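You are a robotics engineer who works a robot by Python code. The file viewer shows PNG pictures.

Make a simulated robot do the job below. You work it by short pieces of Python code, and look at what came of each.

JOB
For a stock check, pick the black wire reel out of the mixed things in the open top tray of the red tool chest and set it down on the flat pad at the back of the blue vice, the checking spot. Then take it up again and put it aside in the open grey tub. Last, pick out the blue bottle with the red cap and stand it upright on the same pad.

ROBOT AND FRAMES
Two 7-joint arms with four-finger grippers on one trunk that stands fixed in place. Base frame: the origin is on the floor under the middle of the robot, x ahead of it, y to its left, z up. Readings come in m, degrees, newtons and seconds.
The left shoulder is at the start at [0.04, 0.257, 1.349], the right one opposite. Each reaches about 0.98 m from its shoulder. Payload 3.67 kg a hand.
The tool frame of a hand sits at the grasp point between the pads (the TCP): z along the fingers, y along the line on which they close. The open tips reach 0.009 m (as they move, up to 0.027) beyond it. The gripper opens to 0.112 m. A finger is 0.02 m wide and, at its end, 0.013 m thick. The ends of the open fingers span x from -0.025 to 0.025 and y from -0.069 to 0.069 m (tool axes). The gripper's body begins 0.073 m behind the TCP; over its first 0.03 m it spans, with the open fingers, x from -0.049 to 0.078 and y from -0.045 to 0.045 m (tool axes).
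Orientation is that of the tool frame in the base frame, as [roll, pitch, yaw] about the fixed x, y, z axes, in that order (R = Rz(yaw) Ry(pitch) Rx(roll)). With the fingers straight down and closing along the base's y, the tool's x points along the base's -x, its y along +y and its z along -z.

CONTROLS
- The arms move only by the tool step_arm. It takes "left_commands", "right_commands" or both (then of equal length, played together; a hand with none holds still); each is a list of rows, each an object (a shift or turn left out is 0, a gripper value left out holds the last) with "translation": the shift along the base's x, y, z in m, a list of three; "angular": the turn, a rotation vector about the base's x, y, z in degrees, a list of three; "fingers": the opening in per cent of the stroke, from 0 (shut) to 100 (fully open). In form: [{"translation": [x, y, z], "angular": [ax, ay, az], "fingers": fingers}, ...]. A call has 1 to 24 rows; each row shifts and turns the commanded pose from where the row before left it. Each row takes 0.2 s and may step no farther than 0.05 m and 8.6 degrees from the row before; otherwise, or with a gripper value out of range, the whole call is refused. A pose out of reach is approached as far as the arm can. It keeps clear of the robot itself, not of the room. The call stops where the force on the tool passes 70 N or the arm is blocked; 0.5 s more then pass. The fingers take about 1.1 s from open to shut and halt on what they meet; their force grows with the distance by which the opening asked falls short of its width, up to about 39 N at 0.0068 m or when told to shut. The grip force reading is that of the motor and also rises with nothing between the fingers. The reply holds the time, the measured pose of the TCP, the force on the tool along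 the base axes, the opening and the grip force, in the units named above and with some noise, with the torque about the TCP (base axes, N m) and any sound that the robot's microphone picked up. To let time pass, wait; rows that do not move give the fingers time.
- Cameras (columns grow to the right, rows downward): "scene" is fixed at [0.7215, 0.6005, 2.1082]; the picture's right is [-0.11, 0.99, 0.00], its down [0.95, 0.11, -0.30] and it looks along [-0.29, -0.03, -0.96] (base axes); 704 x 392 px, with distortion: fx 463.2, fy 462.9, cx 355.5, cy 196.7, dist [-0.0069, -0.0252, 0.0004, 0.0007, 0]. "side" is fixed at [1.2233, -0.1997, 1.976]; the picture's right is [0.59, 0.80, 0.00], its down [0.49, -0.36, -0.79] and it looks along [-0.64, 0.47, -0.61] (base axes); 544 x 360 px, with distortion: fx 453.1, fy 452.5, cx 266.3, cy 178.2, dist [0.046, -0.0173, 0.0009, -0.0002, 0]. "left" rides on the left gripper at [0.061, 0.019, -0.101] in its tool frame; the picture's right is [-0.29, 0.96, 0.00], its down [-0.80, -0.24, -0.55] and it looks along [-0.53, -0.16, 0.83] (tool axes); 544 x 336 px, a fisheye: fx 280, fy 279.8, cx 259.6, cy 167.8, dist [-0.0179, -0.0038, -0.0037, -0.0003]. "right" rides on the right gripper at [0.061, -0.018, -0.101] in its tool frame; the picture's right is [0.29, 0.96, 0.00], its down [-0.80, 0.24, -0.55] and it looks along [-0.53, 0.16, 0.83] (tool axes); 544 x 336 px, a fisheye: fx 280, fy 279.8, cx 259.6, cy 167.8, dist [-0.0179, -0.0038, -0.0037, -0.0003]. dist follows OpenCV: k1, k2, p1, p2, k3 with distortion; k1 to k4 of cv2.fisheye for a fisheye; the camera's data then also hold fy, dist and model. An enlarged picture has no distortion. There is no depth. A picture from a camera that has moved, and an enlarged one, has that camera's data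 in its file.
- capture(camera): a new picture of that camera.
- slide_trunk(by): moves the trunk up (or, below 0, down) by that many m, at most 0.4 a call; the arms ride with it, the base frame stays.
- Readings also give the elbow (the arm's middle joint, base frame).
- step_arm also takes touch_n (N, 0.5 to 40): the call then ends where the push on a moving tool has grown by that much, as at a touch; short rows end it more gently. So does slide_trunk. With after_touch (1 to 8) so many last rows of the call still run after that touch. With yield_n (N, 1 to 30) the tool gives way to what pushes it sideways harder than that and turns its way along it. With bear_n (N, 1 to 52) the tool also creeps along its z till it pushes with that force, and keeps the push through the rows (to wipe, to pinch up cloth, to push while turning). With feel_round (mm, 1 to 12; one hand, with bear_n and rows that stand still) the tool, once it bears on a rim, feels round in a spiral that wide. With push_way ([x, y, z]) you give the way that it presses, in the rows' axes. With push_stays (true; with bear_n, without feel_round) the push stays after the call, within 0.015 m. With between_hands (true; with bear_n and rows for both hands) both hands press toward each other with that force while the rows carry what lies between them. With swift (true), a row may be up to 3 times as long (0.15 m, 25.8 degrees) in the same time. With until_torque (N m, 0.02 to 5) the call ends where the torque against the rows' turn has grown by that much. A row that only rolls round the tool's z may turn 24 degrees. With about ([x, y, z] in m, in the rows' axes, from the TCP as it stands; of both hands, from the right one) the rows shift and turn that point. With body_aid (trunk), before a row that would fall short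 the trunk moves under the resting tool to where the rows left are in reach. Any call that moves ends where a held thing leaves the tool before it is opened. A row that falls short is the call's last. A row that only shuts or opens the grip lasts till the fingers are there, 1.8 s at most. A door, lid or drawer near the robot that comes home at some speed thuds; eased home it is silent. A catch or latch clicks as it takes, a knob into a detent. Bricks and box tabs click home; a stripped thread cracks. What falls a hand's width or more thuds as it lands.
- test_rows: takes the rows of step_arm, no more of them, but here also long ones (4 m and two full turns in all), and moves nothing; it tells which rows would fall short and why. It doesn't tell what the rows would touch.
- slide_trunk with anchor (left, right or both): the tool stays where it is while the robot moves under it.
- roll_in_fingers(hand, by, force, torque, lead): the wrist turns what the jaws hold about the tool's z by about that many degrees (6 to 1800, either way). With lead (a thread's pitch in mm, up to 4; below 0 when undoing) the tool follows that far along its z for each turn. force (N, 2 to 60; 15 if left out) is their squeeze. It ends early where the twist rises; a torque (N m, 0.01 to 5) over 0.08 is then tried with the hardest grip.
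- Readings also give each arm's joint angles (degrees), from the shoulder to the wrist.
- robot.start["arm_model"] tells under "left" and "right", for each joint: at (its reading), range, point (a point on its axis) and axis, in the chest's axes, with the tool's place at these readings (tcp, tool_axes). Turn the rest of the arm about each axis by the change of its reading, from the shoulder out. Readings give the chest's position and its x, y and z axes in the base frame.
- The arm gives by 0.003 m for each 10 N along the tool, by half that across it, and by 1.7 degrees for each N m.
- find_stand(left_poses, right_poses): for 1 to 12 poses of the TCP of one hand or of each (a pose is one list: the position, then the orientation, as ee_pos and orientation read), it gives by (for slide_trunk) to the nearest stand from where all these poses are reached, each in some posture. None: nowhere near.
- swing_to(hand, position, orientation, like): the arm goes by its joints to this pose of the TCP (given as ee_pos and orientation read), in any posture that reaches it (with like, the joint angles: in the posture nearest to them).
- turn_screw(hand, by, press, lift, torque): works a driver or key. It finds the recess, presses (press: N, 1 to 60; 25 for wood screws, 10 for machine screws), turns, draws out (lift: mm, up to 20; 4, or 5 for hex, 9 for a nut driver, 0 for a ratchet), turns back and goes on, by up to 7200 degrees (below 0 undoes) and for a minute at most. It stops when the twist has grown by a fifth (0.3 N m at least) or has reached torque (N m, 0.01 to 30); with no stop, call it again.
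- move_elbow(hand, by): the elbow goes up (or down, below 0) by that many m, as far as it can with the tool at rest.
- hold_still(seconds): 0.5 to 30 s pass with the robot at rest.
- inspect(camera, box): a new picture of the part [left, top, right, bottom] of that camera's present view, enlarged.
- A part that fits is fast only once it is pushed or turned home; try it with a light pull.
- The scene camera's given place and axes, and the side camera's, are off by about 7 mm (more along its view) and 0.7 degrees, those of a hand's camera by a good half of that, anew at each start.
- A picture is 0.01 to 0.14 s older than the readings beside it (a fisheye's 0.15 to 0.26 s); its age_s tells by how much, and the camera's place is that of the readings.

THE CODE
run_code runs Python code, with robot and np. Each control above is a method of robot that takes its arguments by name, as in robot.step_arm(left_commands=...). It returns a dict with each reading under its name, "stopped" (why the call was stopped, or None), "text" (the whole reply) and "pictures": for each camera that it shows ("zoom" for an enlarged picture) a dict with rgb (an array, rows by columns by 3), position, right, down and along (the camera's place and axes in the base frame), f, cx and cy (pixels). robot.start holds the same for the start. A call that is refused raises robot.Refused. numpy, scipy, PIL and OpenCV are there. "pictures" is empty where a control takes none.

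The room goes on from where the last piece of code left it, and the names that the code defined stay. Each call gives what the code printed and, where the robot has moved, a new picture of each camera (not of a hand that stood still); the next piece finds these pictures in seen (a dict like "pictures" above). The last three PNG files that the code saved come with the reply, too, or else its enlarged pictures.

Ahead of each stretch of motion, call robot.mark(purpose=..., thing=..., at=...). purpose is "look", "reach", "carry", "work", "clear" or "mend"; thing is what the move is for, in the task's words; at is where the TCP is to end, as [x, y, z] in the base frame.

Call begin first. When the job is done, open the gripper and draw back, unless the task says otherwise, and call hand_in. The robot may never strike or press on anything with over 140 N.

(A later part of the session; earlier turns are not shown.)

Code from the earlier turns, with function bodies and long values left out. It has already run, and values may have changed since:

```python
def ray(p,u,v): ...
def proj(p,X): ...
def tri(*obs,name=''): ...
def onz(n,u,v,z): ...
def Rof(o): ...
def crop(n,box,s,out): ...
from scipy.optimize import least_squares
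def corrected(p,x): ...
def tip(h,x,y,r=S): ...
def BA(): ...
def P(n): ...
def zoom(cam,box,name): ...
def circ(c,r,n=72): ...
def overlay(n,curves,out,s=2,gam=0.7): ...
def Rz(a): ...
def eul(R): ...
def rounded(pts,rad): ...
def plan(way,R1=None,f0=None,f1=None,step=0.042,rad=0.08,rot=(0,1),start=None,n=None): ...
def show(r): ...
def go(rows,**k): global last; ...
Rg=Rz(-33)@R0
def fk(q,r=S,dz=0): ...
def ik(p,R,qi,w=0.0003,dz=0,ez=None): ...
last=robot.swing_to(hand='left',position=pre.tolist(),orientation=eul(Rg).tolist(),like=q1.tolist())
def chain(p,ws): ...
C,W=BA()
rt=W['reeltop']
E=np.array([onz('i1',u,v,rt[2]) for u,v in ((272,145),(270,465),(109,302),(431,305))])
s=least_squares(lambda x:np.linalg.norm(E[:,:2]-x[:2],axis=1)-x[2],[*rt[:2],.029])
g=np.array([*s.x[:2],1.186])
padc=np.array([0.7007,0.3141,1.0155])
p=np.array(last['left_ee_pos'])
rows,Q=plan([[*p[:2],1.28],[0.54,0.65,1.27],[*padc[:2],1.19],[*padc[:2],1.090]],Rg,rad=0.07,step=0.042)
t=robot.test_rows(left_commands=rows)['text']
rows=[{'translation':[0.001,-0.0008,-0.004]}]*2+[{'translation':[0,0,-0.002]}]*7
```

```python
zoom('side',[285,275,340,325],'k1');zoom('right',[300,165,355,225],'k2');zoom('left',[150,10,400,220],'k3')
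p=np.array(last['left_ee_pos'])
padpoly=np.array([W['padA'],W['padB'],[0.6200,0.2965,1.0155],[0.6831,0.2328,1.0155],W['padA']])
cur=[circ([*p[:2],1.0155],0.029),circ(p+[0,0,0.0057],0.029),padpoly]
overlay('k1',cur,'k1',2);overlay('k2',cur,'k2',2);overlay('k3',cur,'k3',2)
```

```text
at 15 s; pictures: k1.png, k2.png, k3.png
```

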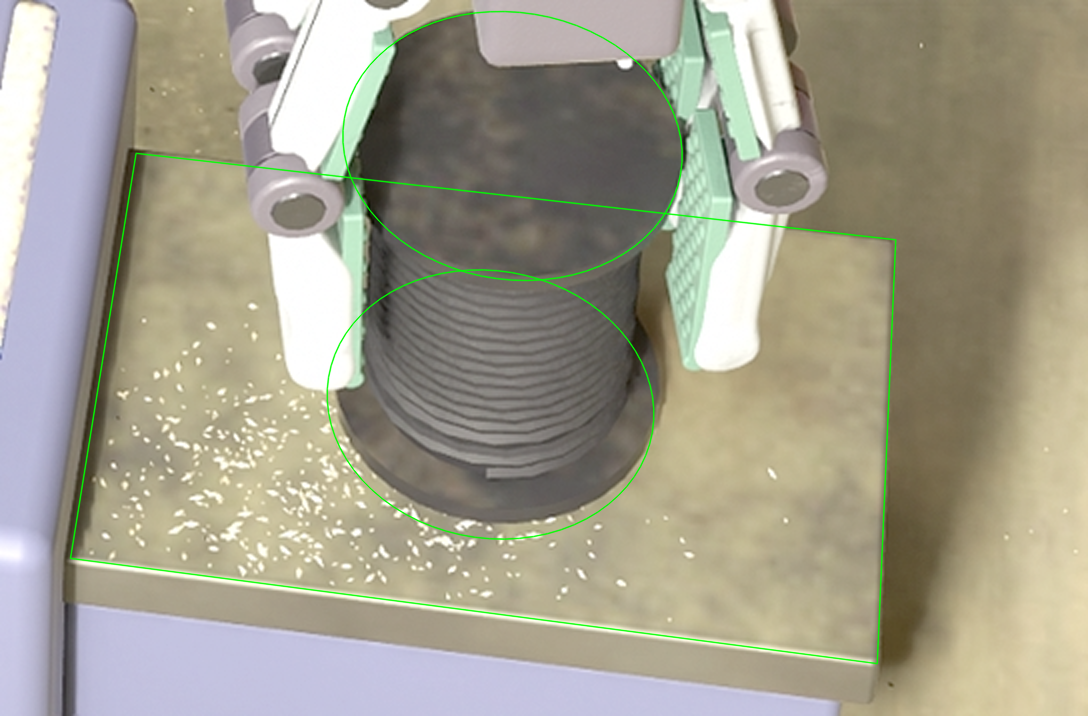

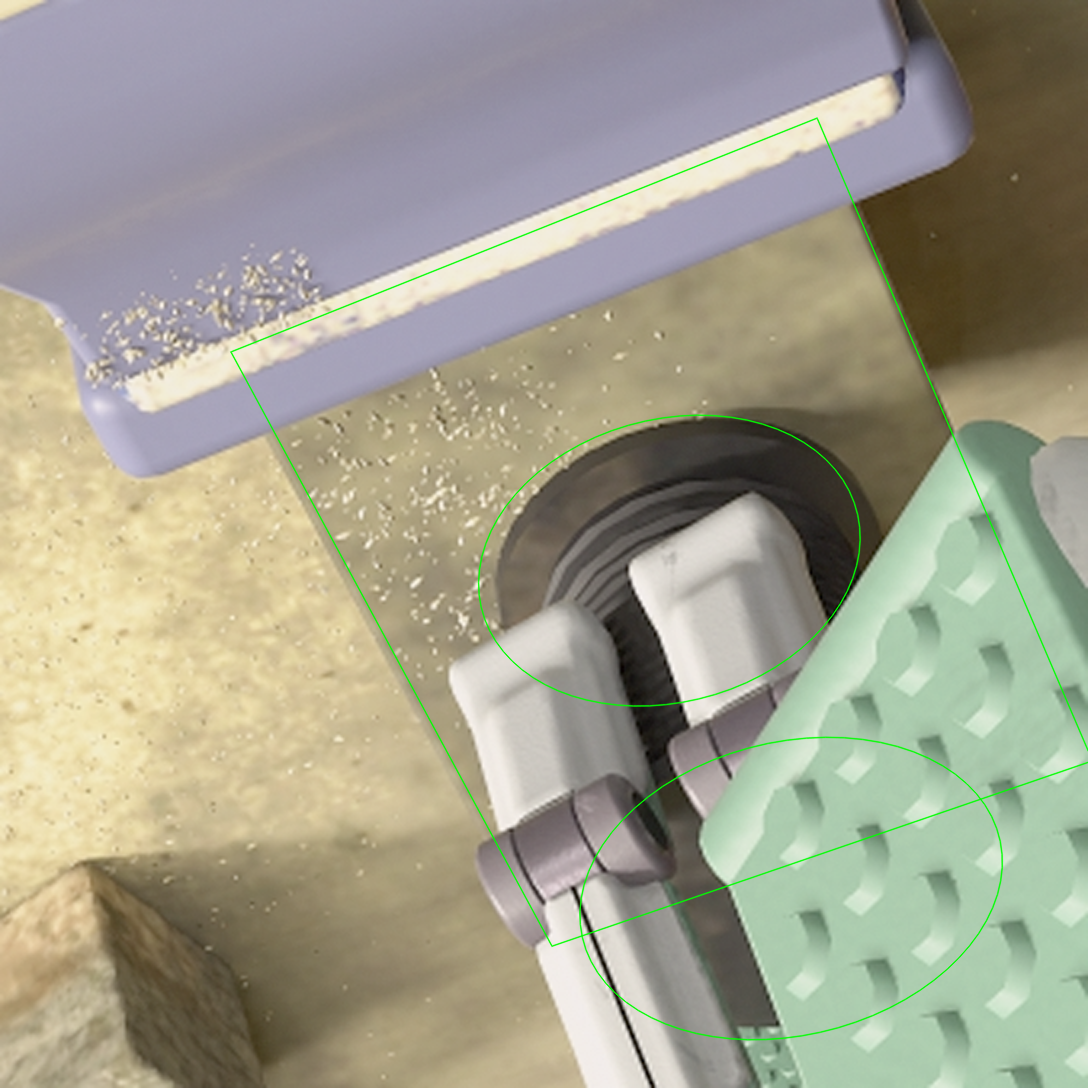

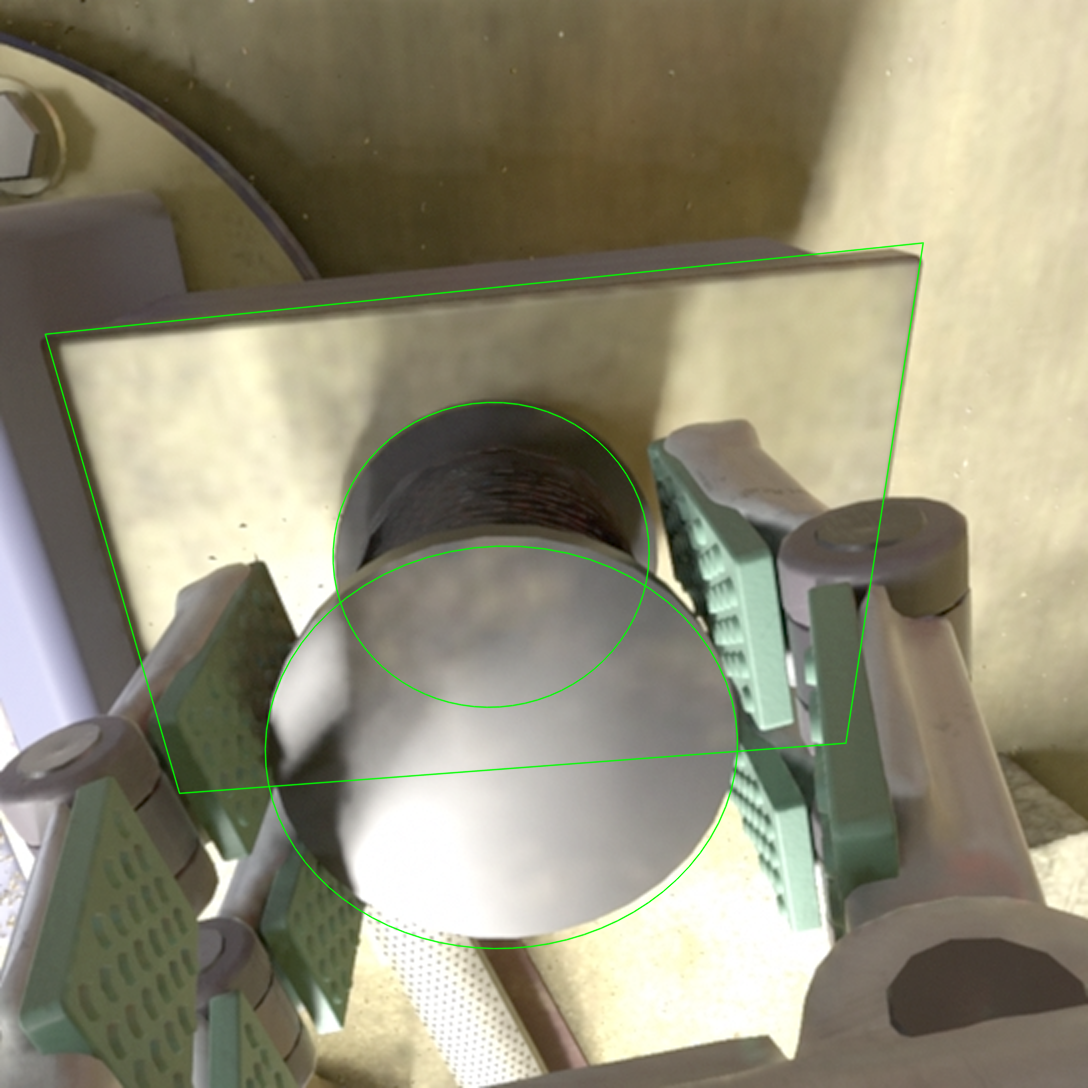

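```python
for i in range(3):
    go([{'translation':[0,0,-0.001]}])
    if last['left_contact_force'][2]>-1.0: break
pset=np.array(last['left_ee_pos'])
robot.mark(purpose='clear',thing='black wire reel',at=(pset+[0,0,0.045]).tolist())
rows,Q=plan([pset+[0,0,0.045]],step=0.02)
go([{'fingers':85}]+rows+[{}]*5)
zoom('side',[275,255,350,330],'k1');
```

```text
stopped None
time_s 16.2
left_ee_pos [0.7032, 0.3133, 1.08]
left_orientation [180.0, -0.1, 147.0]
left_contact_force [0.1, 0.7, 1.4]
left_ft_torque [-0.04, 0.1, -0.03]
left_finger_gap 0.0555
left_finger_force 37.8
left_joint angles [70.6, 38.0, -62.8, 67.8, 69.9, -97.4, -8.3]
left_elbow [0.3251, 0.4489, 1.2638]
chest position [0.007, 0.001, 1.3477]
> left joints allow a turn about the tool's z of: [160.0, -200.0]
stopped None
time_s 18.8
left_ee_pos [0.7035, 0.3122, 1.1255]
left_orientation [179.7, 0.3, 147.0]
left_contact_force [-0.4, -0.6, -0.6]
left_ft_torque [-0.01, 0.01, 0.01]
left_finger_gap 0.0945
left_finger_force 0.1
left_joint angles [73.5, 38.2, -61.2, 68.9, 70.5, -101.3, -7.7]
left_elbow [0.3242, 0.45, 1.2812]
chest position [0.0074, 0.0009, 1.3476]
> left joints allow a turn about the tool's z of: [160.0, -190.0]
at 19 s; pictures: scene, left, side, k1.png
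```

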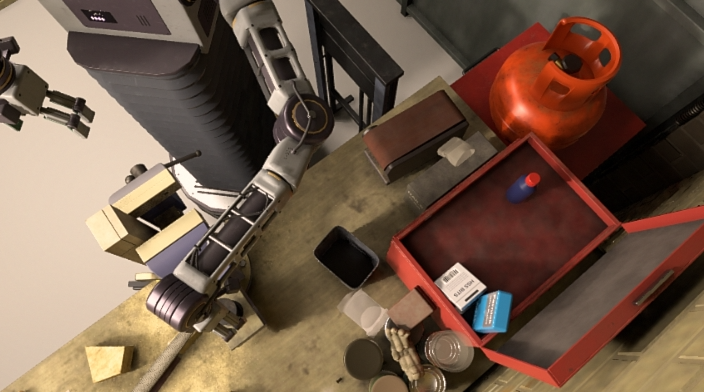

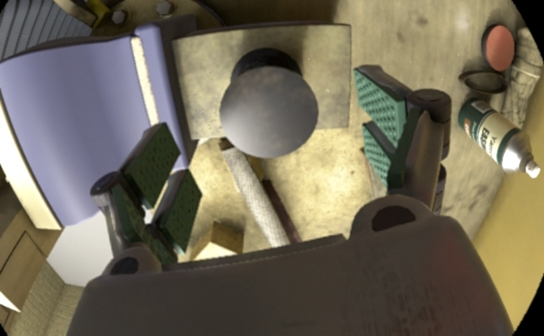

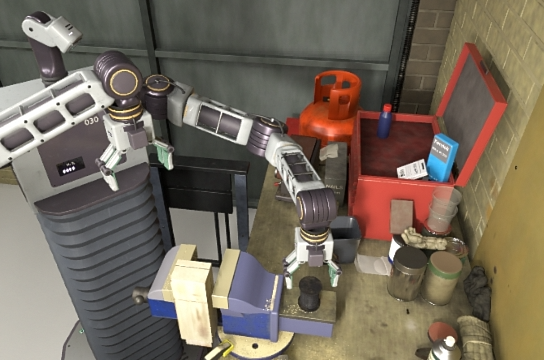

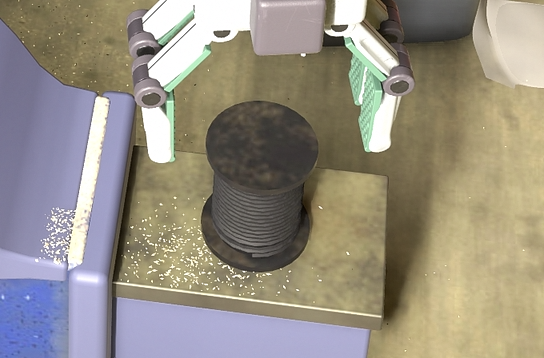

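```python
L=corrected(seen['left'],C['left'])
E=np.array([onz(L,u,v,1.0857) for u,v in ((269,66),(269,157.5),(219.5,112),(318.5,112))])
s=least_squares(lambda x:np.linalg.norm(E[:,:2]-x[:2],axis=1)-x[2],[*pset[:2],.029]);print(s.x,s.fun)
assert np.linalg.norm(s.x[:2]-pset[:2])<0.005
g=np.array([*s.x[:2],1.080])
robot.mark(purpose='reach',thing='black wire reel',at=g.tolist())
rows,Q=plan([g],Rg,f1=75,step=0.02)
go(rows+[{'fingers':0}])
assert 0.052<last['left_finger_gap']<0.059 and not last['stopped']
tubc=np.array([0.5374,0.5620,1.0125])
robot.mark(purpose='carry',thing='black wire reel',at=[*tubc[:2].tolist(),0.968])
p=np.array(last['left_ee_pos'])
rows,Q=plan([[*p[:2],1.15],[*tubc[:2],1.15],[*tubc[:2],1.095]],Rg,rad=0.05,step=0.04)
t=robot.test_rows(left_commands=rows)['text'];print(t);assert 'every row' in t
go(rows)
zoom('side',[295,175,385,275],'l1');zoom('right',[395,100,495,220],'l2');
tubpoly=np.array([W['tub%d'%i] for i in (1,2,3,4,1)])
overlay(corrected(last['pictures']['left'],C['left']) if 'left' in last['pictures'] else corrected(robot.capture(camera='left')['pictures']['left'],C['left']),[tubpoly,circ([*last['left_ee_pos'][:2],0.903],0.029)],'l3')
```

```text
[0.7018 0.3141 0.0289] [ 0.0001  0.0001 -0.0001 -0.0001]
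stopped None
time_s 21.4
left_ee_pos [0.7026, 0.3139, 1.0792]
left_orientation [-179.6, -0.1, 147.1]
left_contact_force [0.6, -0.3, -0.1]
left_ft_torque [0.04, 0.03, -0.01]
left_finger_gap 0.0556
left_finger_force 38.4
left_joint angles [70.0, 37.8, -61.6, 67.4, 69.4, -97.9, -8.8]
left_elbow [0.3232, 0.4534, 1.2623]
chest position [0.0073, 0.0008, 1.3476]
> left joints allow a turn about the tool's z of: [160.0, -200.0]
every row is in reach
stopped None
time_s 24.3
left_ee_pos [0.5339, 0.5631, 1.0954]
left_orientation [179.8, -0.2, 147.0]
left_contact_force [-0.4, -0.2, -1.8]
left_ft_torque [0.0, -0.01, 0.02]
left_finger_gap 0.0556
left_finger_force 38.9
left_joint angles [57.1, 79.0, -56.0, 90.9, 83.6, -91.4, -23.1]
left_elbow [0.1273, 0.5948, 1.3128]
chest position [0.0062, 0.0037, 1.3464]
> left joints allow a turn about the tool's z of: [140.0, -190.0]
at 24 s; pictures: scene, left, side, l1.png, l2.png, l3.png
```

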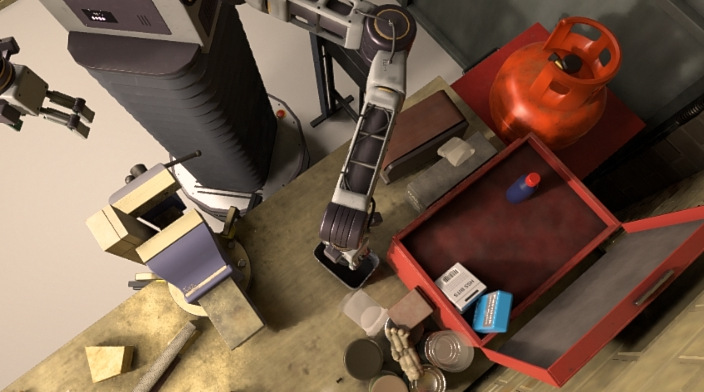

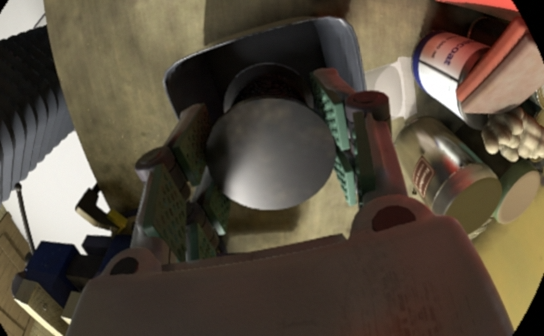

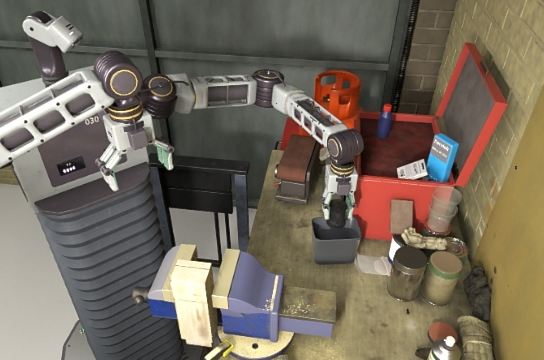

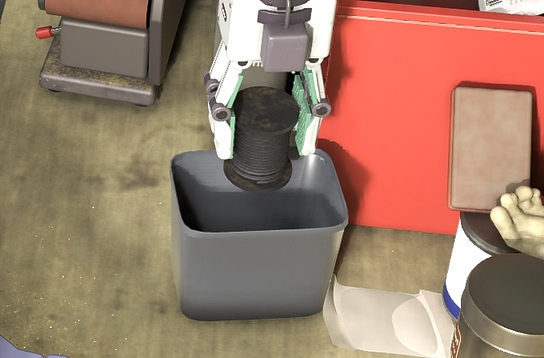

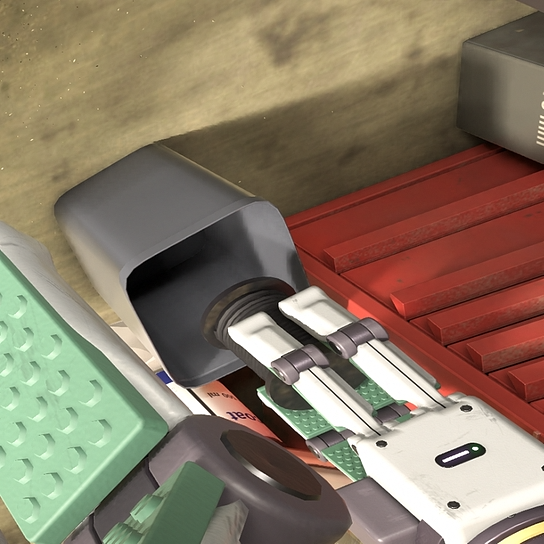

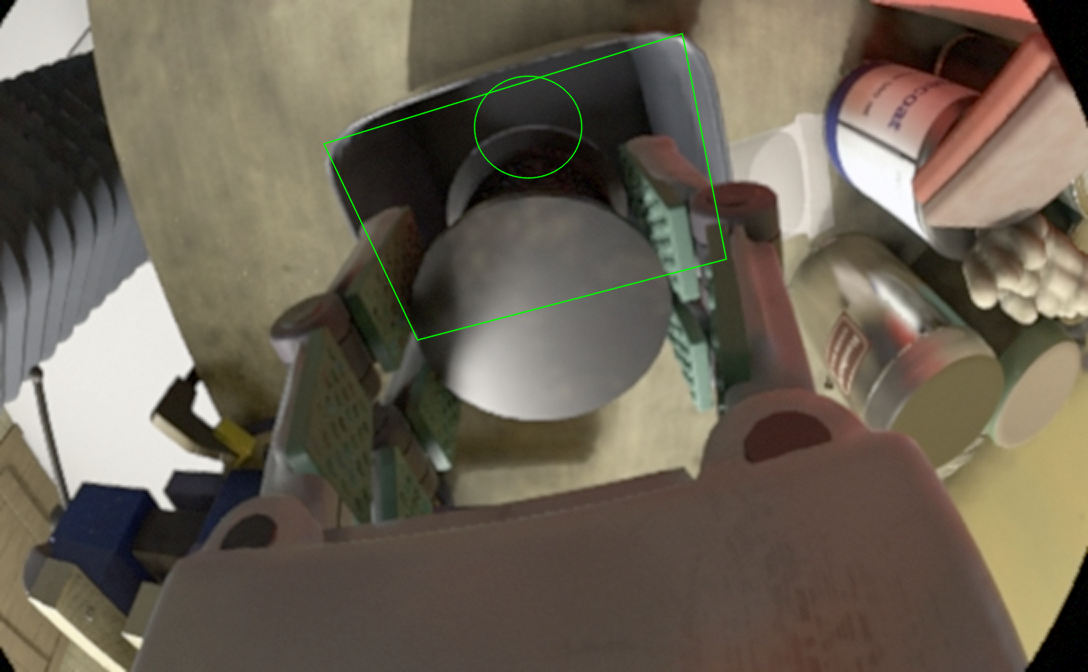

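```python
zoom('right',[430,130,544,270],'m1');zoom('scene',[335,190,425,290],'m2');zoom('side',[315,150,385,250],'m3')
p=np.array(last['left_ee_pos']);R=Rof(last['left_orientation'])
def rect(p,R,z,x0=-.049,x1=.078,y0=-.045,y1=.045): return np.array([p+R@np.array(v) for v in ((x0,y0,z),(x1,y0,z),(x1,y1,z),(x0,y1,z),(x0,y0,z))])
for n in ('m1','m2'): overlay(n,[rect(p,R,-.103)],n)
overlay('j2',[rect(np.array([0.6986, 0.3158, 1.0902]),Rof([179.7, 0.1, 147.0]),-.103)],'m3')
```

```text
at 24 s; pictures: m1.png, m2.png, m3.png
```

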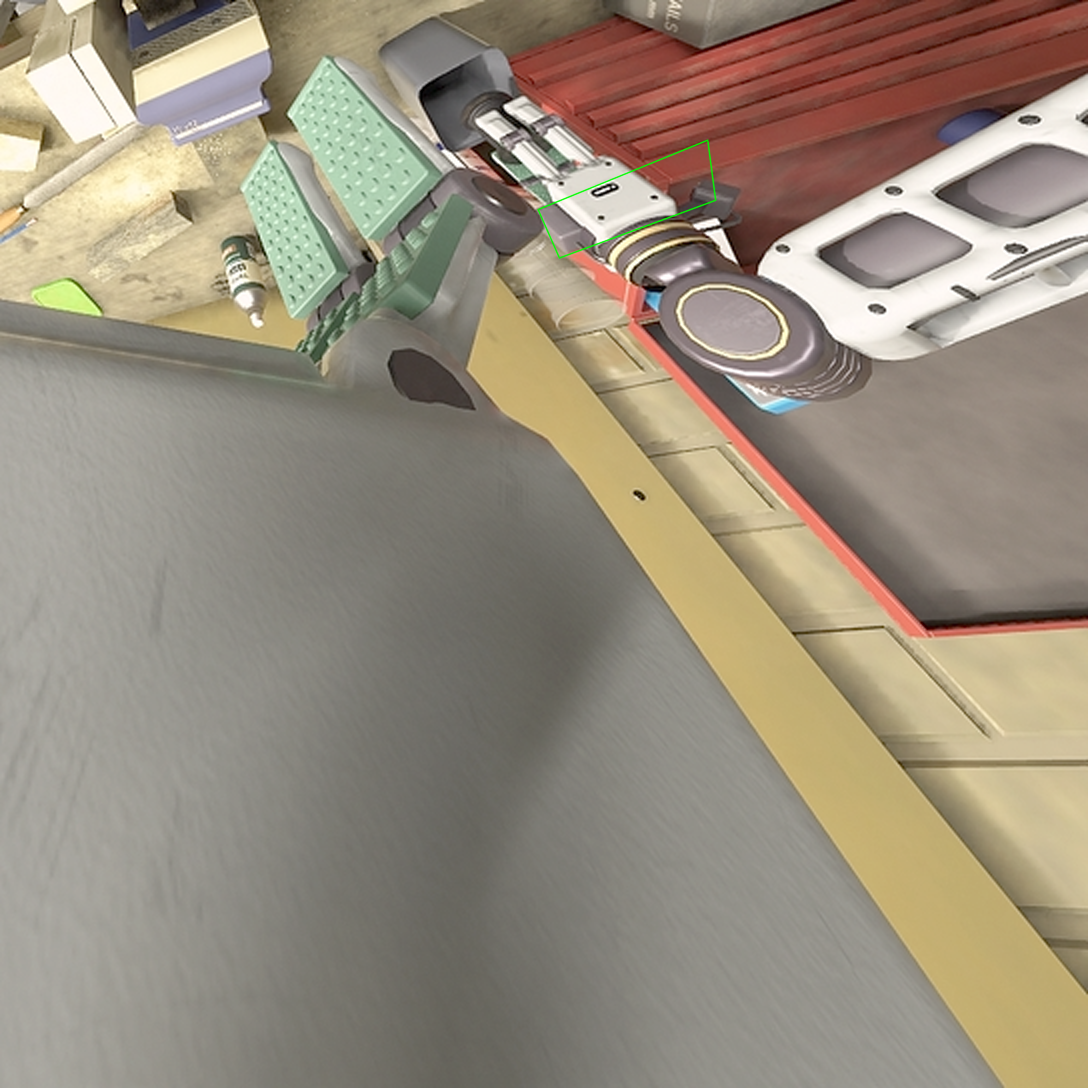

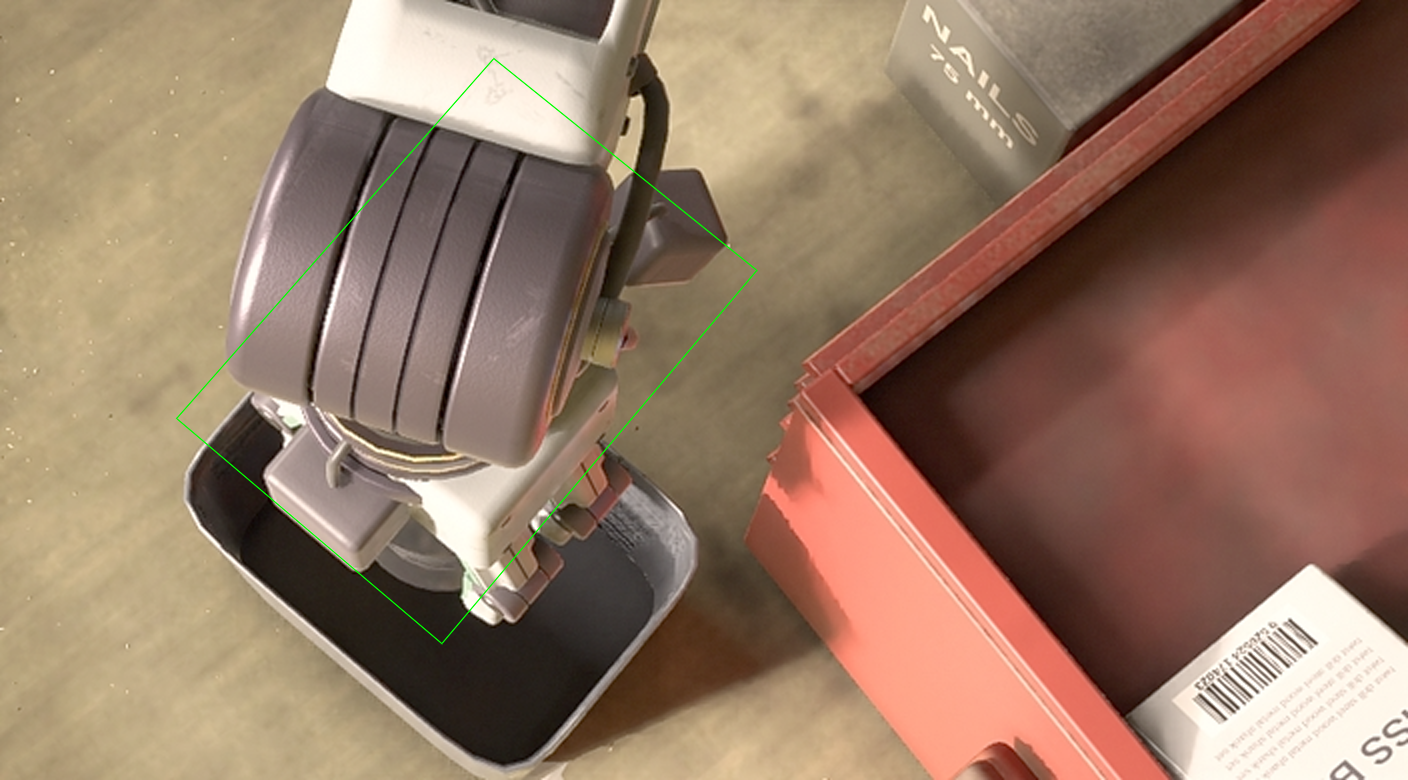

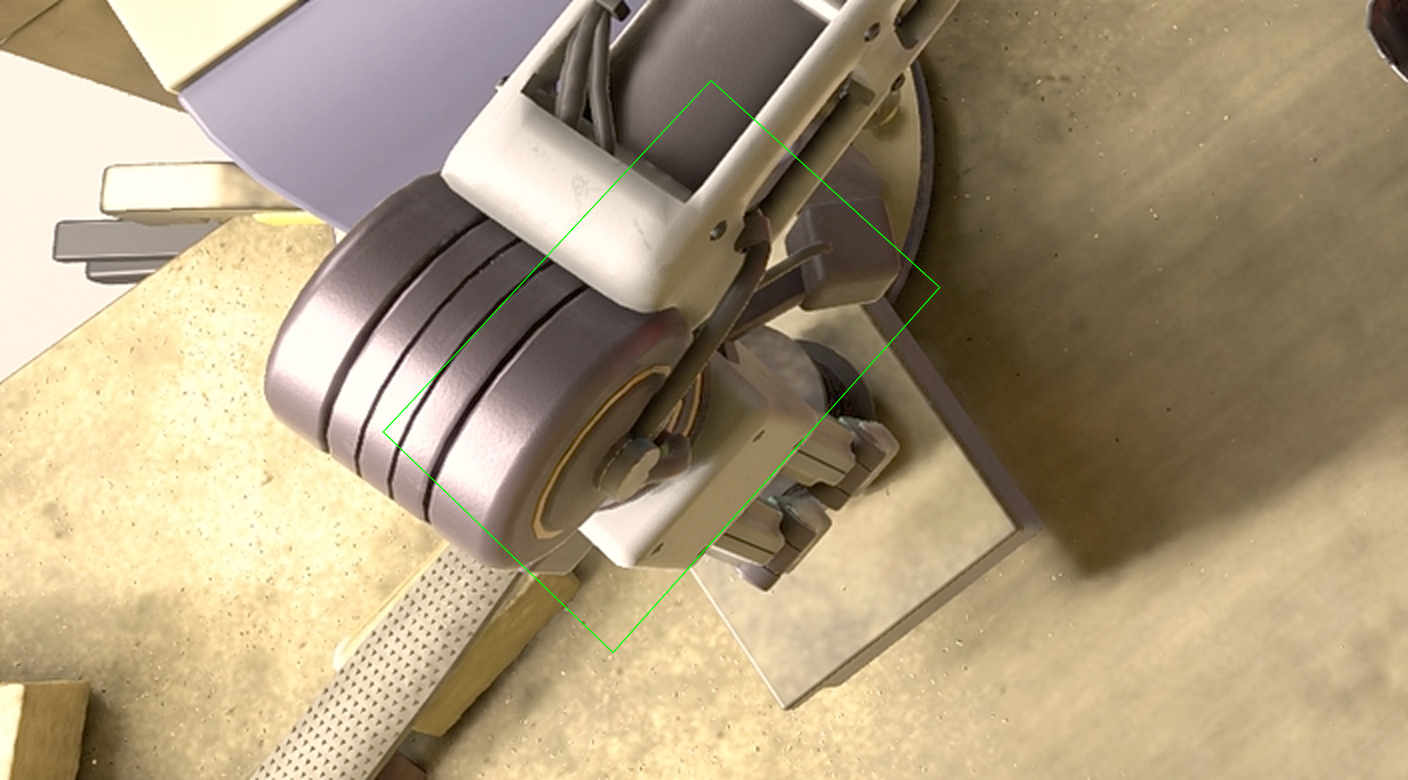

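```python
for z in (1.10,1.12,1.14): print('handle',z,onz('m2',402,181,z))
print('corner',onz('m2',401,196,1.147),'bottom',onz('m2',372,270,0.90))
for u,v in ((365,121),(350,86),(343,141)):
    for z in (1.20,1.215):
        X=onz('m2',u,v,z);print('cam',X,R.T@(X-p))
tri(('m2',350,86),('m1',370,93),name='cam top corner')
tri(('m2',402,181),('m1',322,78),name='top handle')
tri(('m2',385,230),('l2',328,268),name='low handle')
```

```text
handle 1.1 [0.4938 0.6634 1.1   ]
handle 1.12 [0.4983 0.6623 1.12  ]
handle 1.14 [0.5028 0.6611 1.14  ]
corner [0.5128 0.661  1.147 ] bottom [0.5123 0.6609 0.9   ]
cam [0.4869 0.6353 1.2   ] [ 0.0791  0.0353 -0.1042]
cam [0.4908 0.6348 1.215 ] [ 0.0756  0.0371 -0.1192]
cam [0.469  0.6254 1.2   ] [ 0.0887  0.0173 -0.1042]
cam [0.4732 0.6251 1.215 ] [ 0.0851  0.0194 -0.1192]
cam [0.499 0.625 1.2  ] [ 0.0634  0.0333 -0.1043]
cam [0.5027 0.6247 1.215 ] [ 0.0602  0.0351 -0.1193]
cam top corner [0.471  0.6254 1.2093] res mm [np.float64(0.6), np.float64(0.6)]
top handle [0.4993 0.662  1.1241] res mm [np.float64(0.1), np.float64(0.1)]
low handle [0.5009 0.6621 0.9742] res mm [np.float64(2.5), np.float64(2.5)]
at 24 s; pictures: none, as the robot has not moved
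```

```python
robot.mark(purpose='carry',thing='black wire reel',at=[*tubc[:2].tolist(),0.968])
rows,Q=plan([[0.5364,0.5621,0.982]],Rg,step=0.025)
go(rows)
assert not last['stopped'] and last['left_contact_force'][2]<0.5
p=np.array(last['left_ee_pos']);d=(tubc[:2]-p[:2])/4
go([{'translation':[*d.tolist(),-0.003]}]*3+[{'translation':[0,0,-0.002]}]*7,touch_n=2.5)
zoom('side',[295,175,385,275],'l1');zoom('right',[395,100,495,220],'l2');
```

```text
stopped None
time_s 26.5
left_ee_pos [0.5351, 0.5626, 0.9821]
left_orientation [179.9, -0.1, 146.9]
left_contact_force [-0.4, -0.4, -1.7]
left_ft_torque [0.01, 0.0, -0.01]
left_finger_gap 0.0556
left_finger_force 38.8
left_joint angles [48.7, 75.4, -59.4, 86.4, 80.5, -79.5, -23.9]
left_elbow [0.1396, 0.5895, 1.2854]
chest position [0.0059, 0.0037, 1.3464]
> left joints allow a turn about the tool's z of: [140.0, -190.0]
stopped stopped in row 9 (left hand): the force on the tool changed by as much as was asked; the commanded pose now lies on the row's line, as far along as the tool got
time_s 28.7
left_ee_pos [0.5405, 0.5612, 0.9662]
left_orientation [179.9, -0.1, 146.9]
left_contact_force [-0.4, 0.3, -2.4]
left_ft_torque [0.02, -0.01, -0.01]
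left_finger_gap 0.0556
left_finger_force 38.4
left_joint angles [50.6, 74.1, -62.9, 84.5, 80.5, -77.7, -24.2]
left_elbow [0.1441, 0.5877, 1.2832]
chest position [0.0057, 0.0033, 1.3467]
> left joints allow a turn about the tool's z of: [140.0, -190.0]
> stopped in row 9 (left hand): the force on the tool changed by as much as was asked; the commanded pose now lies on the row's line, as far along as the tool got
at 29 s; pictures: scene, left, side, l1.png, l2.png
```

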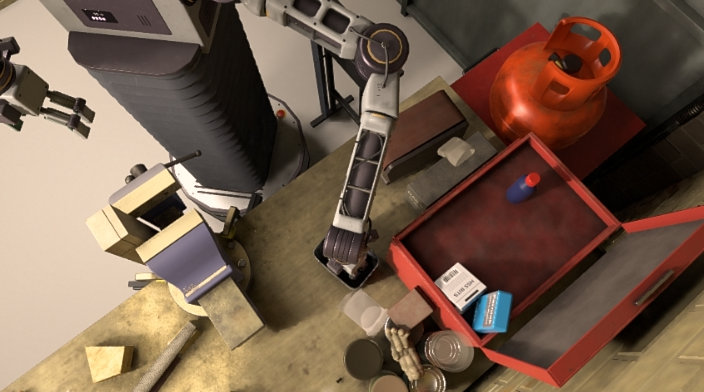

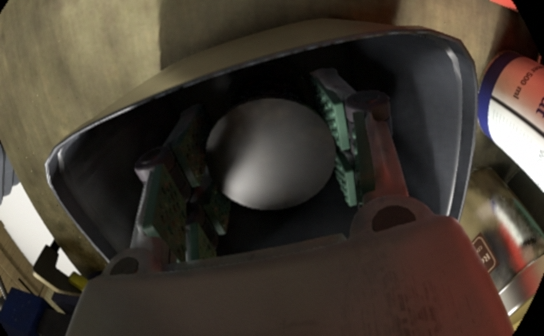

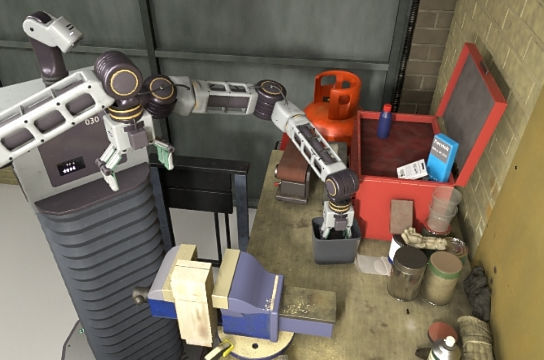

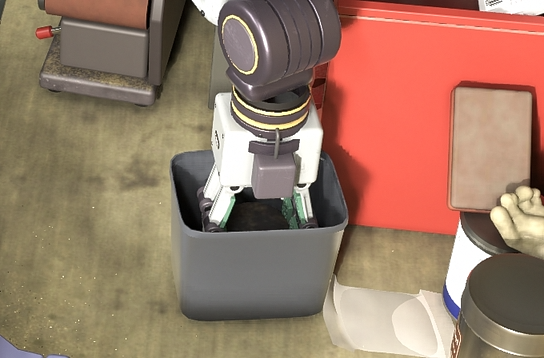

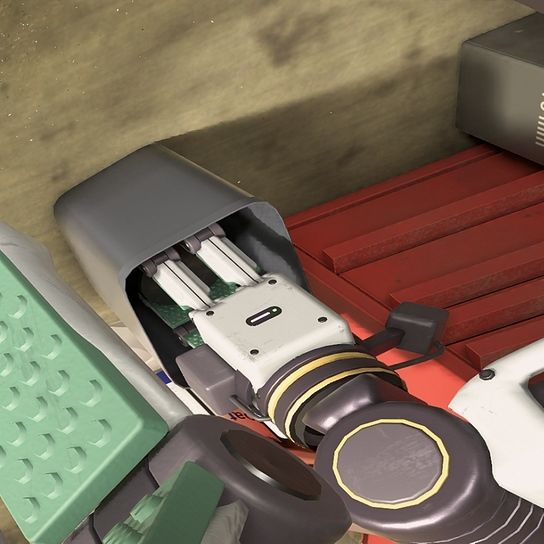

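```python
bt=np.array([0.3733,0.9228]);p=np.array(last['left_ee_pos']);ex=Rg[:2,0]
for back,zp in ((0,1.28),(0.02,1.26),(0.03,1.25)):
    ws=[[*p[:2],1.24],[*(bt-0.10*ex),1.28],[*(bt-back*ex),zp],[*bt,1.21],[*bt,1.193],[*bt,1.23],[*(bt-0.05*ex),1.28],[0.54,0.65,1.28],[*padc[:2],1.19],[*padc[:2],1.08]]
    print(back,zp,robot.test_rows(left_commands=chain(p,ws))['text'])
```

```text
0 1.28 left hand would fall short: row 3 (row 3: the arm is stretched; short by 0.044 m and 0.0 degrees; another posture of the arm reaches the last pose; with body_aid the robot looks for a place from which the rows are in reach)
0.02 1.26 every row is in reach
0.03 1.25 every row is in reach
at 29 s; pictures: scene, side
```

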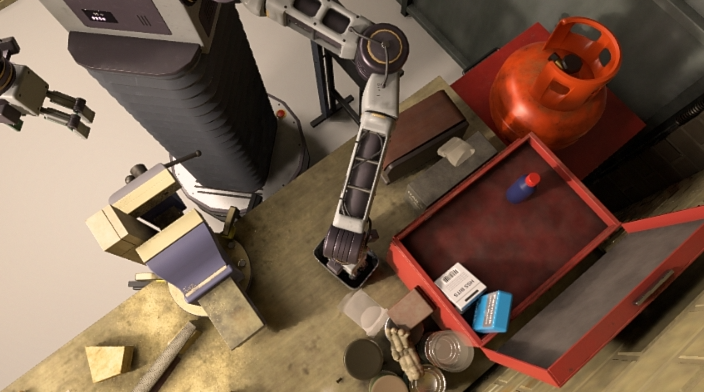

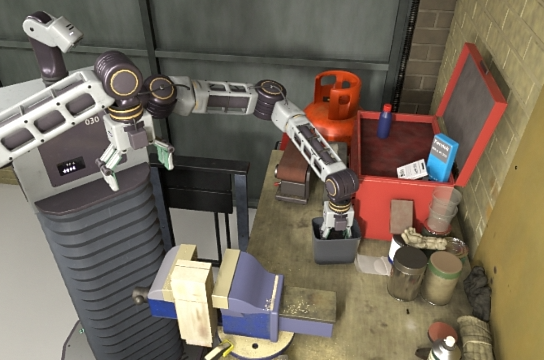

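```python
go([{'translation':[0,0,-0.001]}])
p=np.array(last['left_ee_pos'])
robot.mark(purpose='clear',thing='black wire reel',at=[*p[:2].tolist(),1.10])
rows,Q=plan([[*p[:2],1.10]],step=0.035)
go([{'fingers':62}]+rows)
assert not last['stopped'] and last['left_contact_force'][2]>-1.3
zoom('left',[140,0,400,220],'n1')
pre=np.array([*(bt-0.035*ex),1.245])
robot.mark(purpose='reach',thing='blue bottle with the red cap',at=[*bt.tolist(),1.193])
p=np.array(last['left_ee_pos'])
rows,Q=plan([[*p[:2],1.25],[*(bt-0.12*ex),1.255],pre],Rg,f1=70,rad=0.09)
print(Q)
t=robot.test_rows(left_commands=rows)['text'];print(t);assert 'every row' in t
go(rows)
zoom('left',[190,0,350,130],'n2');zoom('side',[355,80,425,160],'n3');
```

```text
stopped None
time_s 29.0
left_ee_pos [0.5404, 0.5612, 0.9662]
left_orientation [179.9, -0.1, 146.9]
left_contact_force [-0.3, 0.2, -0.1]
left_ft_torque [-0.05, 0.11, 0.0]
left_finger_gap 0.0556
left_finger_force 39.0
left_joint angles [50.6, 74.1, -62.9, 84.4, 80.5, -77.7, -24.2]
left_elbow [0.1458, 0.5863, 1.2809]
chest position [0.0055, 0.0031, 1.3468]
> left joints allow a turn about the tool's z of: [140.0, -190.0]
stopped None
time_s 31.2
left_ee_pos [0.5413, 0.5599, 1.1017]
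left_orientation [180.0, -0.1, 146.9]
left_contact_force [-0.4, -0.8, 0.1]
left_ft_torque [-0.01, 0.03, 0.06]
left_finger_gap 0.0701
left_finger_force 0.0
left_joint angles [58.3, 77.5, -55.9, 89.4, 83.1, -92.7, -23.3]
left_elbow [0.1381, 0.5917, 1.3078]
chest position [0.0053, 0.003, 1.3468]
> left joints allow a turn about the tool's z of: [140.0, -190.0]
[[0.5413 0.5599 1.1017]
 [0.5413 0.5599 1.1155]
 [0.5413 0.5599 1.1431]
 [0.5409 0.5618 1.1845]
 [0.5374 0.5772 1.2223]
 [0.5299 0.6101 1.2454]
 [0.5209 0.6499 1.2515]
 [0.5118 0.6903 1.2522]
 [0.5026 0.7307 1.2529]
 [0.4935 0.7711 1.2535]
 [0.4811 0.8106 1.2536]
 [0.4619 0.8473 1.2523]
 [0.4355 0.8789 1.2494]
 [0.4141 0.8962 1.2466]
 [0.4027 0.9037 1.245 ]]
every row is in reach
stopped None
time_s 34.4
left_ee_pos [0.4037, 0.9088, 1.2416]
left_orientation [-180.0, 0.2, 146.8]
left_contact_force [0.5, 0.2, -0.8]
left_ft_torque [-0.02, 0.01, -0.01]
left_finger_gap 0.0787
left_finger_force 0.0
left_joint angles [95.1, 69.4, -52.3, 20.9, 50.2, -105.5, -86.6]
left_elbow [0.1847, 0.5764, 1.3801]
chest position [0.0061, 0.0031, 1.3474]
> left joints allow a turn about the tool's z of: [80.0, -260.0]
at 34 s; pictures: scene, left, side, n1.png, n2.png, n3.png
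```

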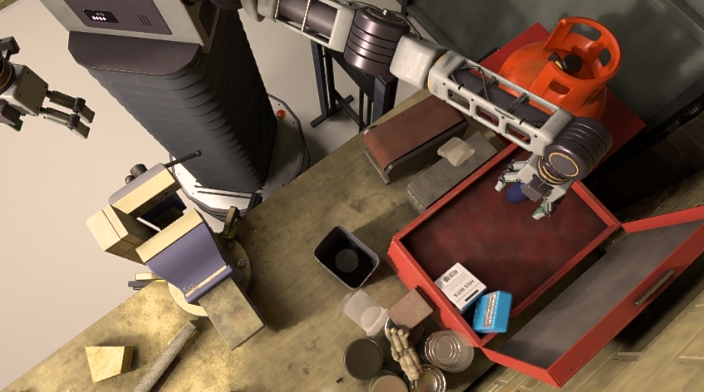

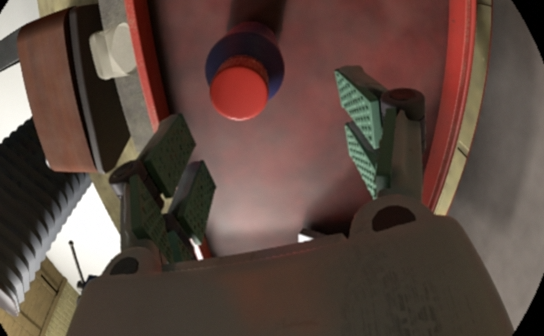

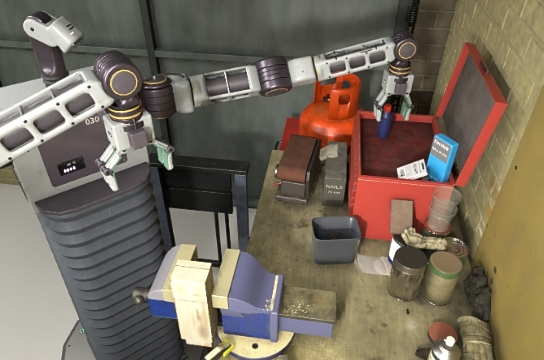

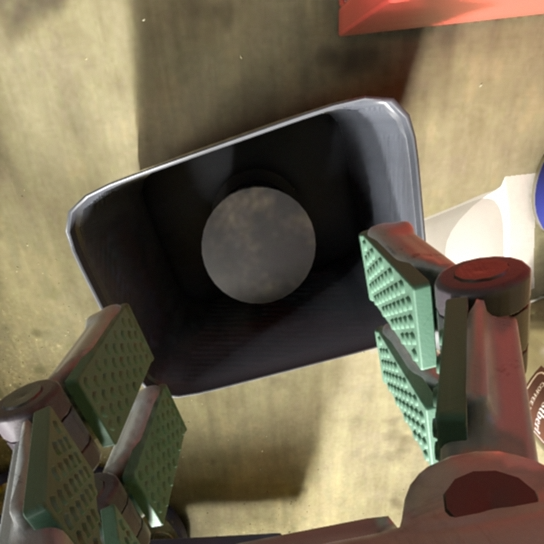

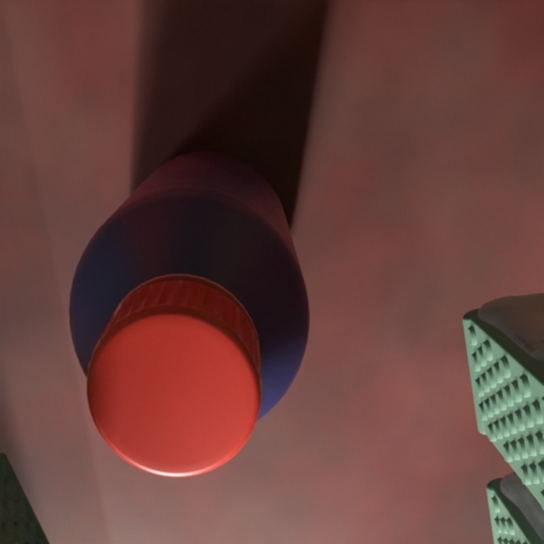

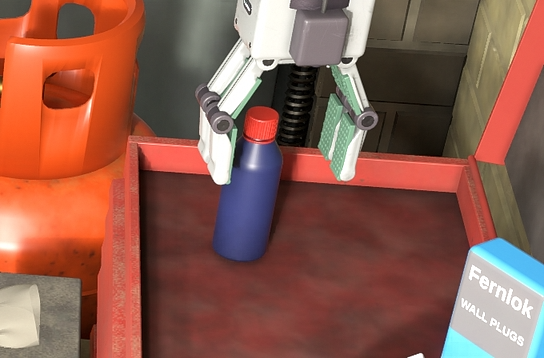

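```python
E=np.array([onz('n2',u,v,1.2435) for u,v in ((173,310),(174,476),(87,388),(261,393))])
s=least_squares(lambda x:np.linalg.norm(E[:,:2]-x[:2],axis=1)-x[2],[*bt,.012]);print(s.x,s.fun)
assert np.linalg.norm(s.x[:2]-bt)<0.007
bt=s.x[:2].copy();g=np.array([*bt,1.192])
robot.mark(purpose='reach',thing='blue bottle with the red cap',at=g.tolist())
rows,Q=plan([g],Rg,step=0.018,start=(np.array([0.4024,0.906,1.2424]),Rg))
t=robot.test_rows(left_commands=rows)['text'];print(t);assert 'every row' in t
go(rows)
e=g-np.array(last['left_ee_pos']);print('error in tool axes',Rg.T@e)
if np.linalg.norm(e[:2])<0.0025 and not last['stopped']:
    go([{'fingers':30}])
zoom('left',[170,30,370,230],'n2');zoom('side',[355,80,425,160],'n3');
```

```text
[0.3761 0.9228 0.0118] [-0.0002 -0.0002  0.0002  0.0002]
every row is in reach
stopped None
time_s 36.2
left_ee_pos [0.3773, 0.9269, 1.1917]
left_orientation [-179.9, 0.1, 146.8]
left_contact_force [0.0, -0.4, -1.0]
left_ft_torque [0.0, -0.02, 0.02]
left_finger_gap 0.0787
left_finger_force 0.0
left_joint angles [82.1, 74.7, -48.9, 25.6, 58.5, -101.6, -86.3]
left_elbow [0.1628, 0.5903, 1.35]
chest position [0.0058, 0.0033, 1.3474]
> left joints allow a turn about the tool's z of: [80.0, -260.0]
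error in tool axes [-0.0013 -0.0041 -0.0003]
at 36 s; pictures: scene, left, side, n2.png, n3.png
```

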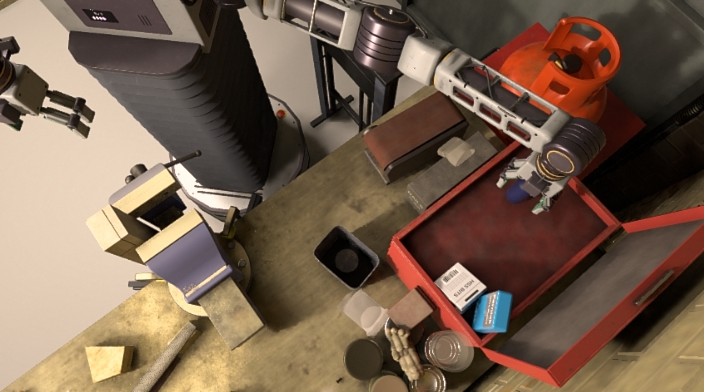

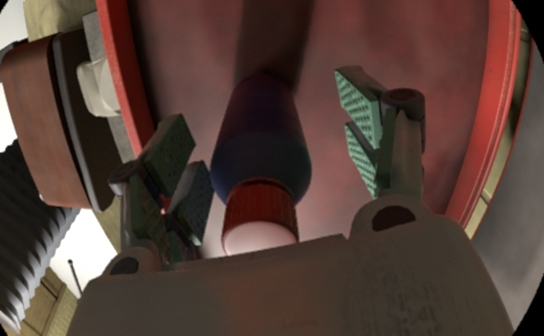

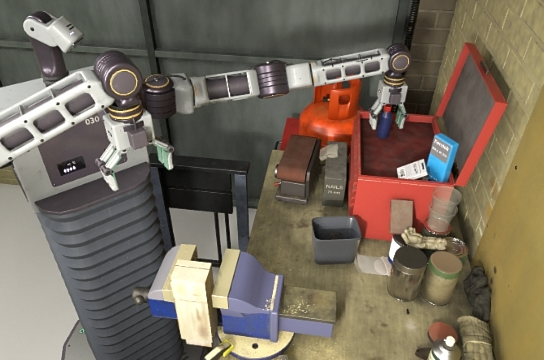

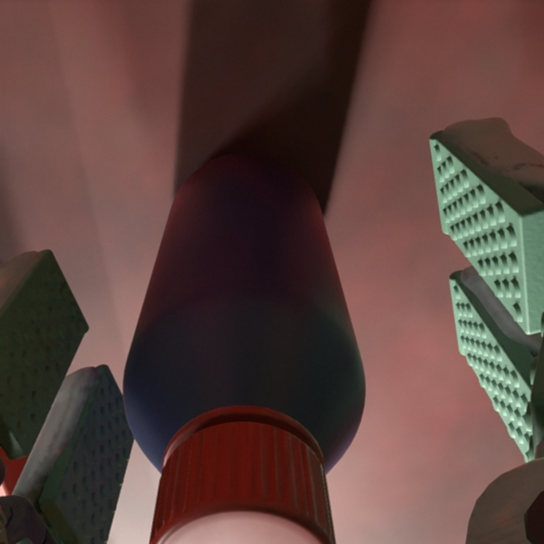

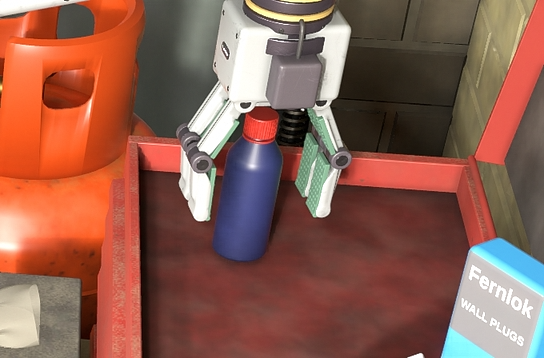

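```python
e=g-np.array(last['left_ee_pos'])
robot.mark(purpose='reach',thing='blue bottle with the red cap',at=g.tolist())
go([{'translation':[e[0],e[1],0],'fingers':55},{'fingers':30},{}])
zoom('left',[170,30,370,230],'n2');zoom('side',[355,80,425,160],'n3');
```

```text
stopped None
time_s 38.0
left_ee_pos [0.3745, 0.919, 1.1916]
left_orientation [-180.0, 0.1, 146.8]
left_contact_force [-0.5, -0.4, 0.4]
left_ft_torque [0.03, 0.06, 0.03]
left_finger_gap 0.0409
left_finger_force 37.4
left_joint angles [75.6, 78.5, -47.6, 32.9, 64.4, -102.2, -82.6]
left_elbow [0.1342, 0.5958, 1.3462]
chest position [0.0057, 0.0034, 1.3474]
> left joints allow a turn about the tool's z of: [90.0, -250.0]
at 38 s; pictures: scene, left, side, n2.png, n3.png
```

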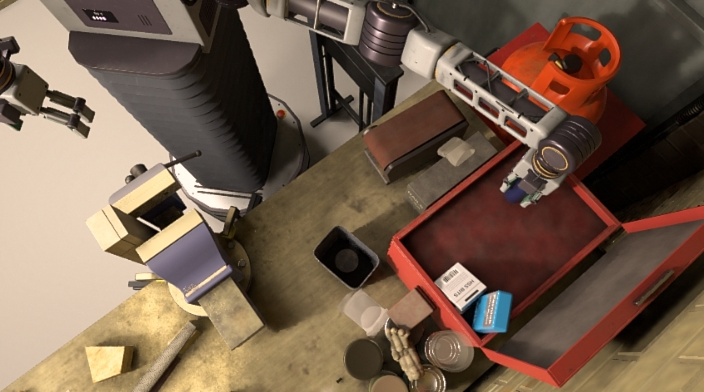

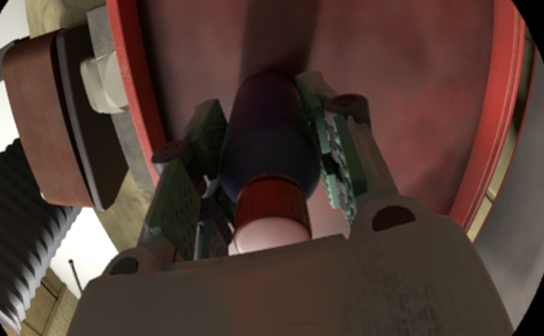

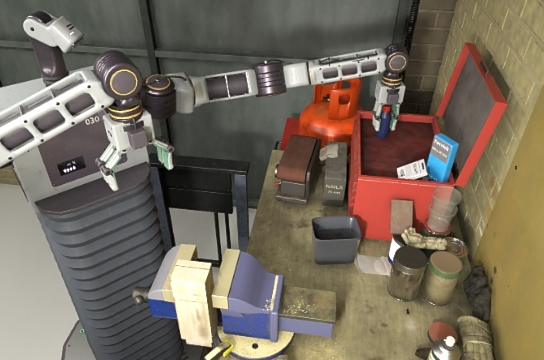

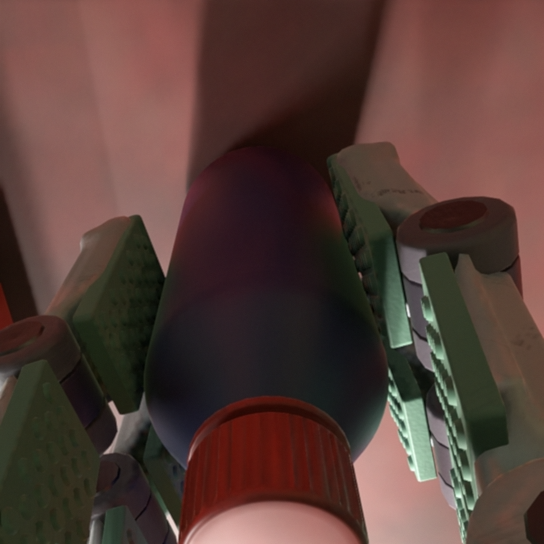

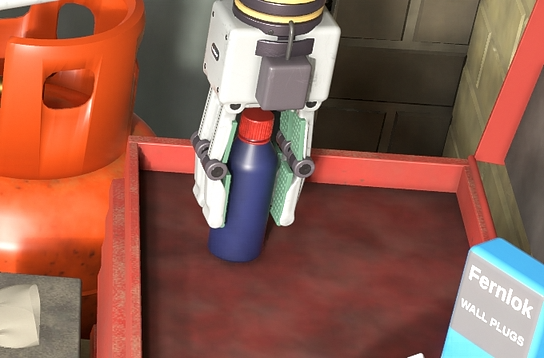

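```python
robot.mark(purpose='carry',thing='blue bottle with the red cap',at=[*padc[:2].tolist(),1.084])
p=np.array(last['left_ee_pos'])
rows,Q=plan([[p[0]+0.003,p[1]-0.006,1.275],[0.52,0.65,1.275],[*padc[:2],1.195],[*padc[:2],1.095]],Rg,rad=0.07,step=0.042)
print(len(rows));assert len(rows)<=24
t=robot.test_rows(left_commands=rows)['text'];print(t);assert 'every row' in t
go(rows)
zoom('side',[275,250,350,335],'j1');zoom('left',[150,10,400,220],'j3');zoom('right',[300,165,355,225],'k2');
```

```text
22
every row is in reach
stopped None
time_s 43.6
left_ee_pos [0.7, 0.3127, 1.0931]
left_orientation [180.0, 0.1, 147.3]
left_contact_force [-0.7, 0.4, -1.8]
left_ft_torque [-0.02, -0.04, 0.03]
left_finger_gap 0.0409
left_finger_force 37.8
left_joint angles [70.7, 38.4, -61.4, 69.2, 69.6, -99.0, -7.4]
left_elbow [0.322, 0.4539, 1.2676]
chest position [0.0067, 0.0017, 1.3472]
> left joints allow a turn about the tool's z of: [160.0, -190.0]
at 44 s; pictures: scene, left, side, j1.png, j3.png, k2.png
```

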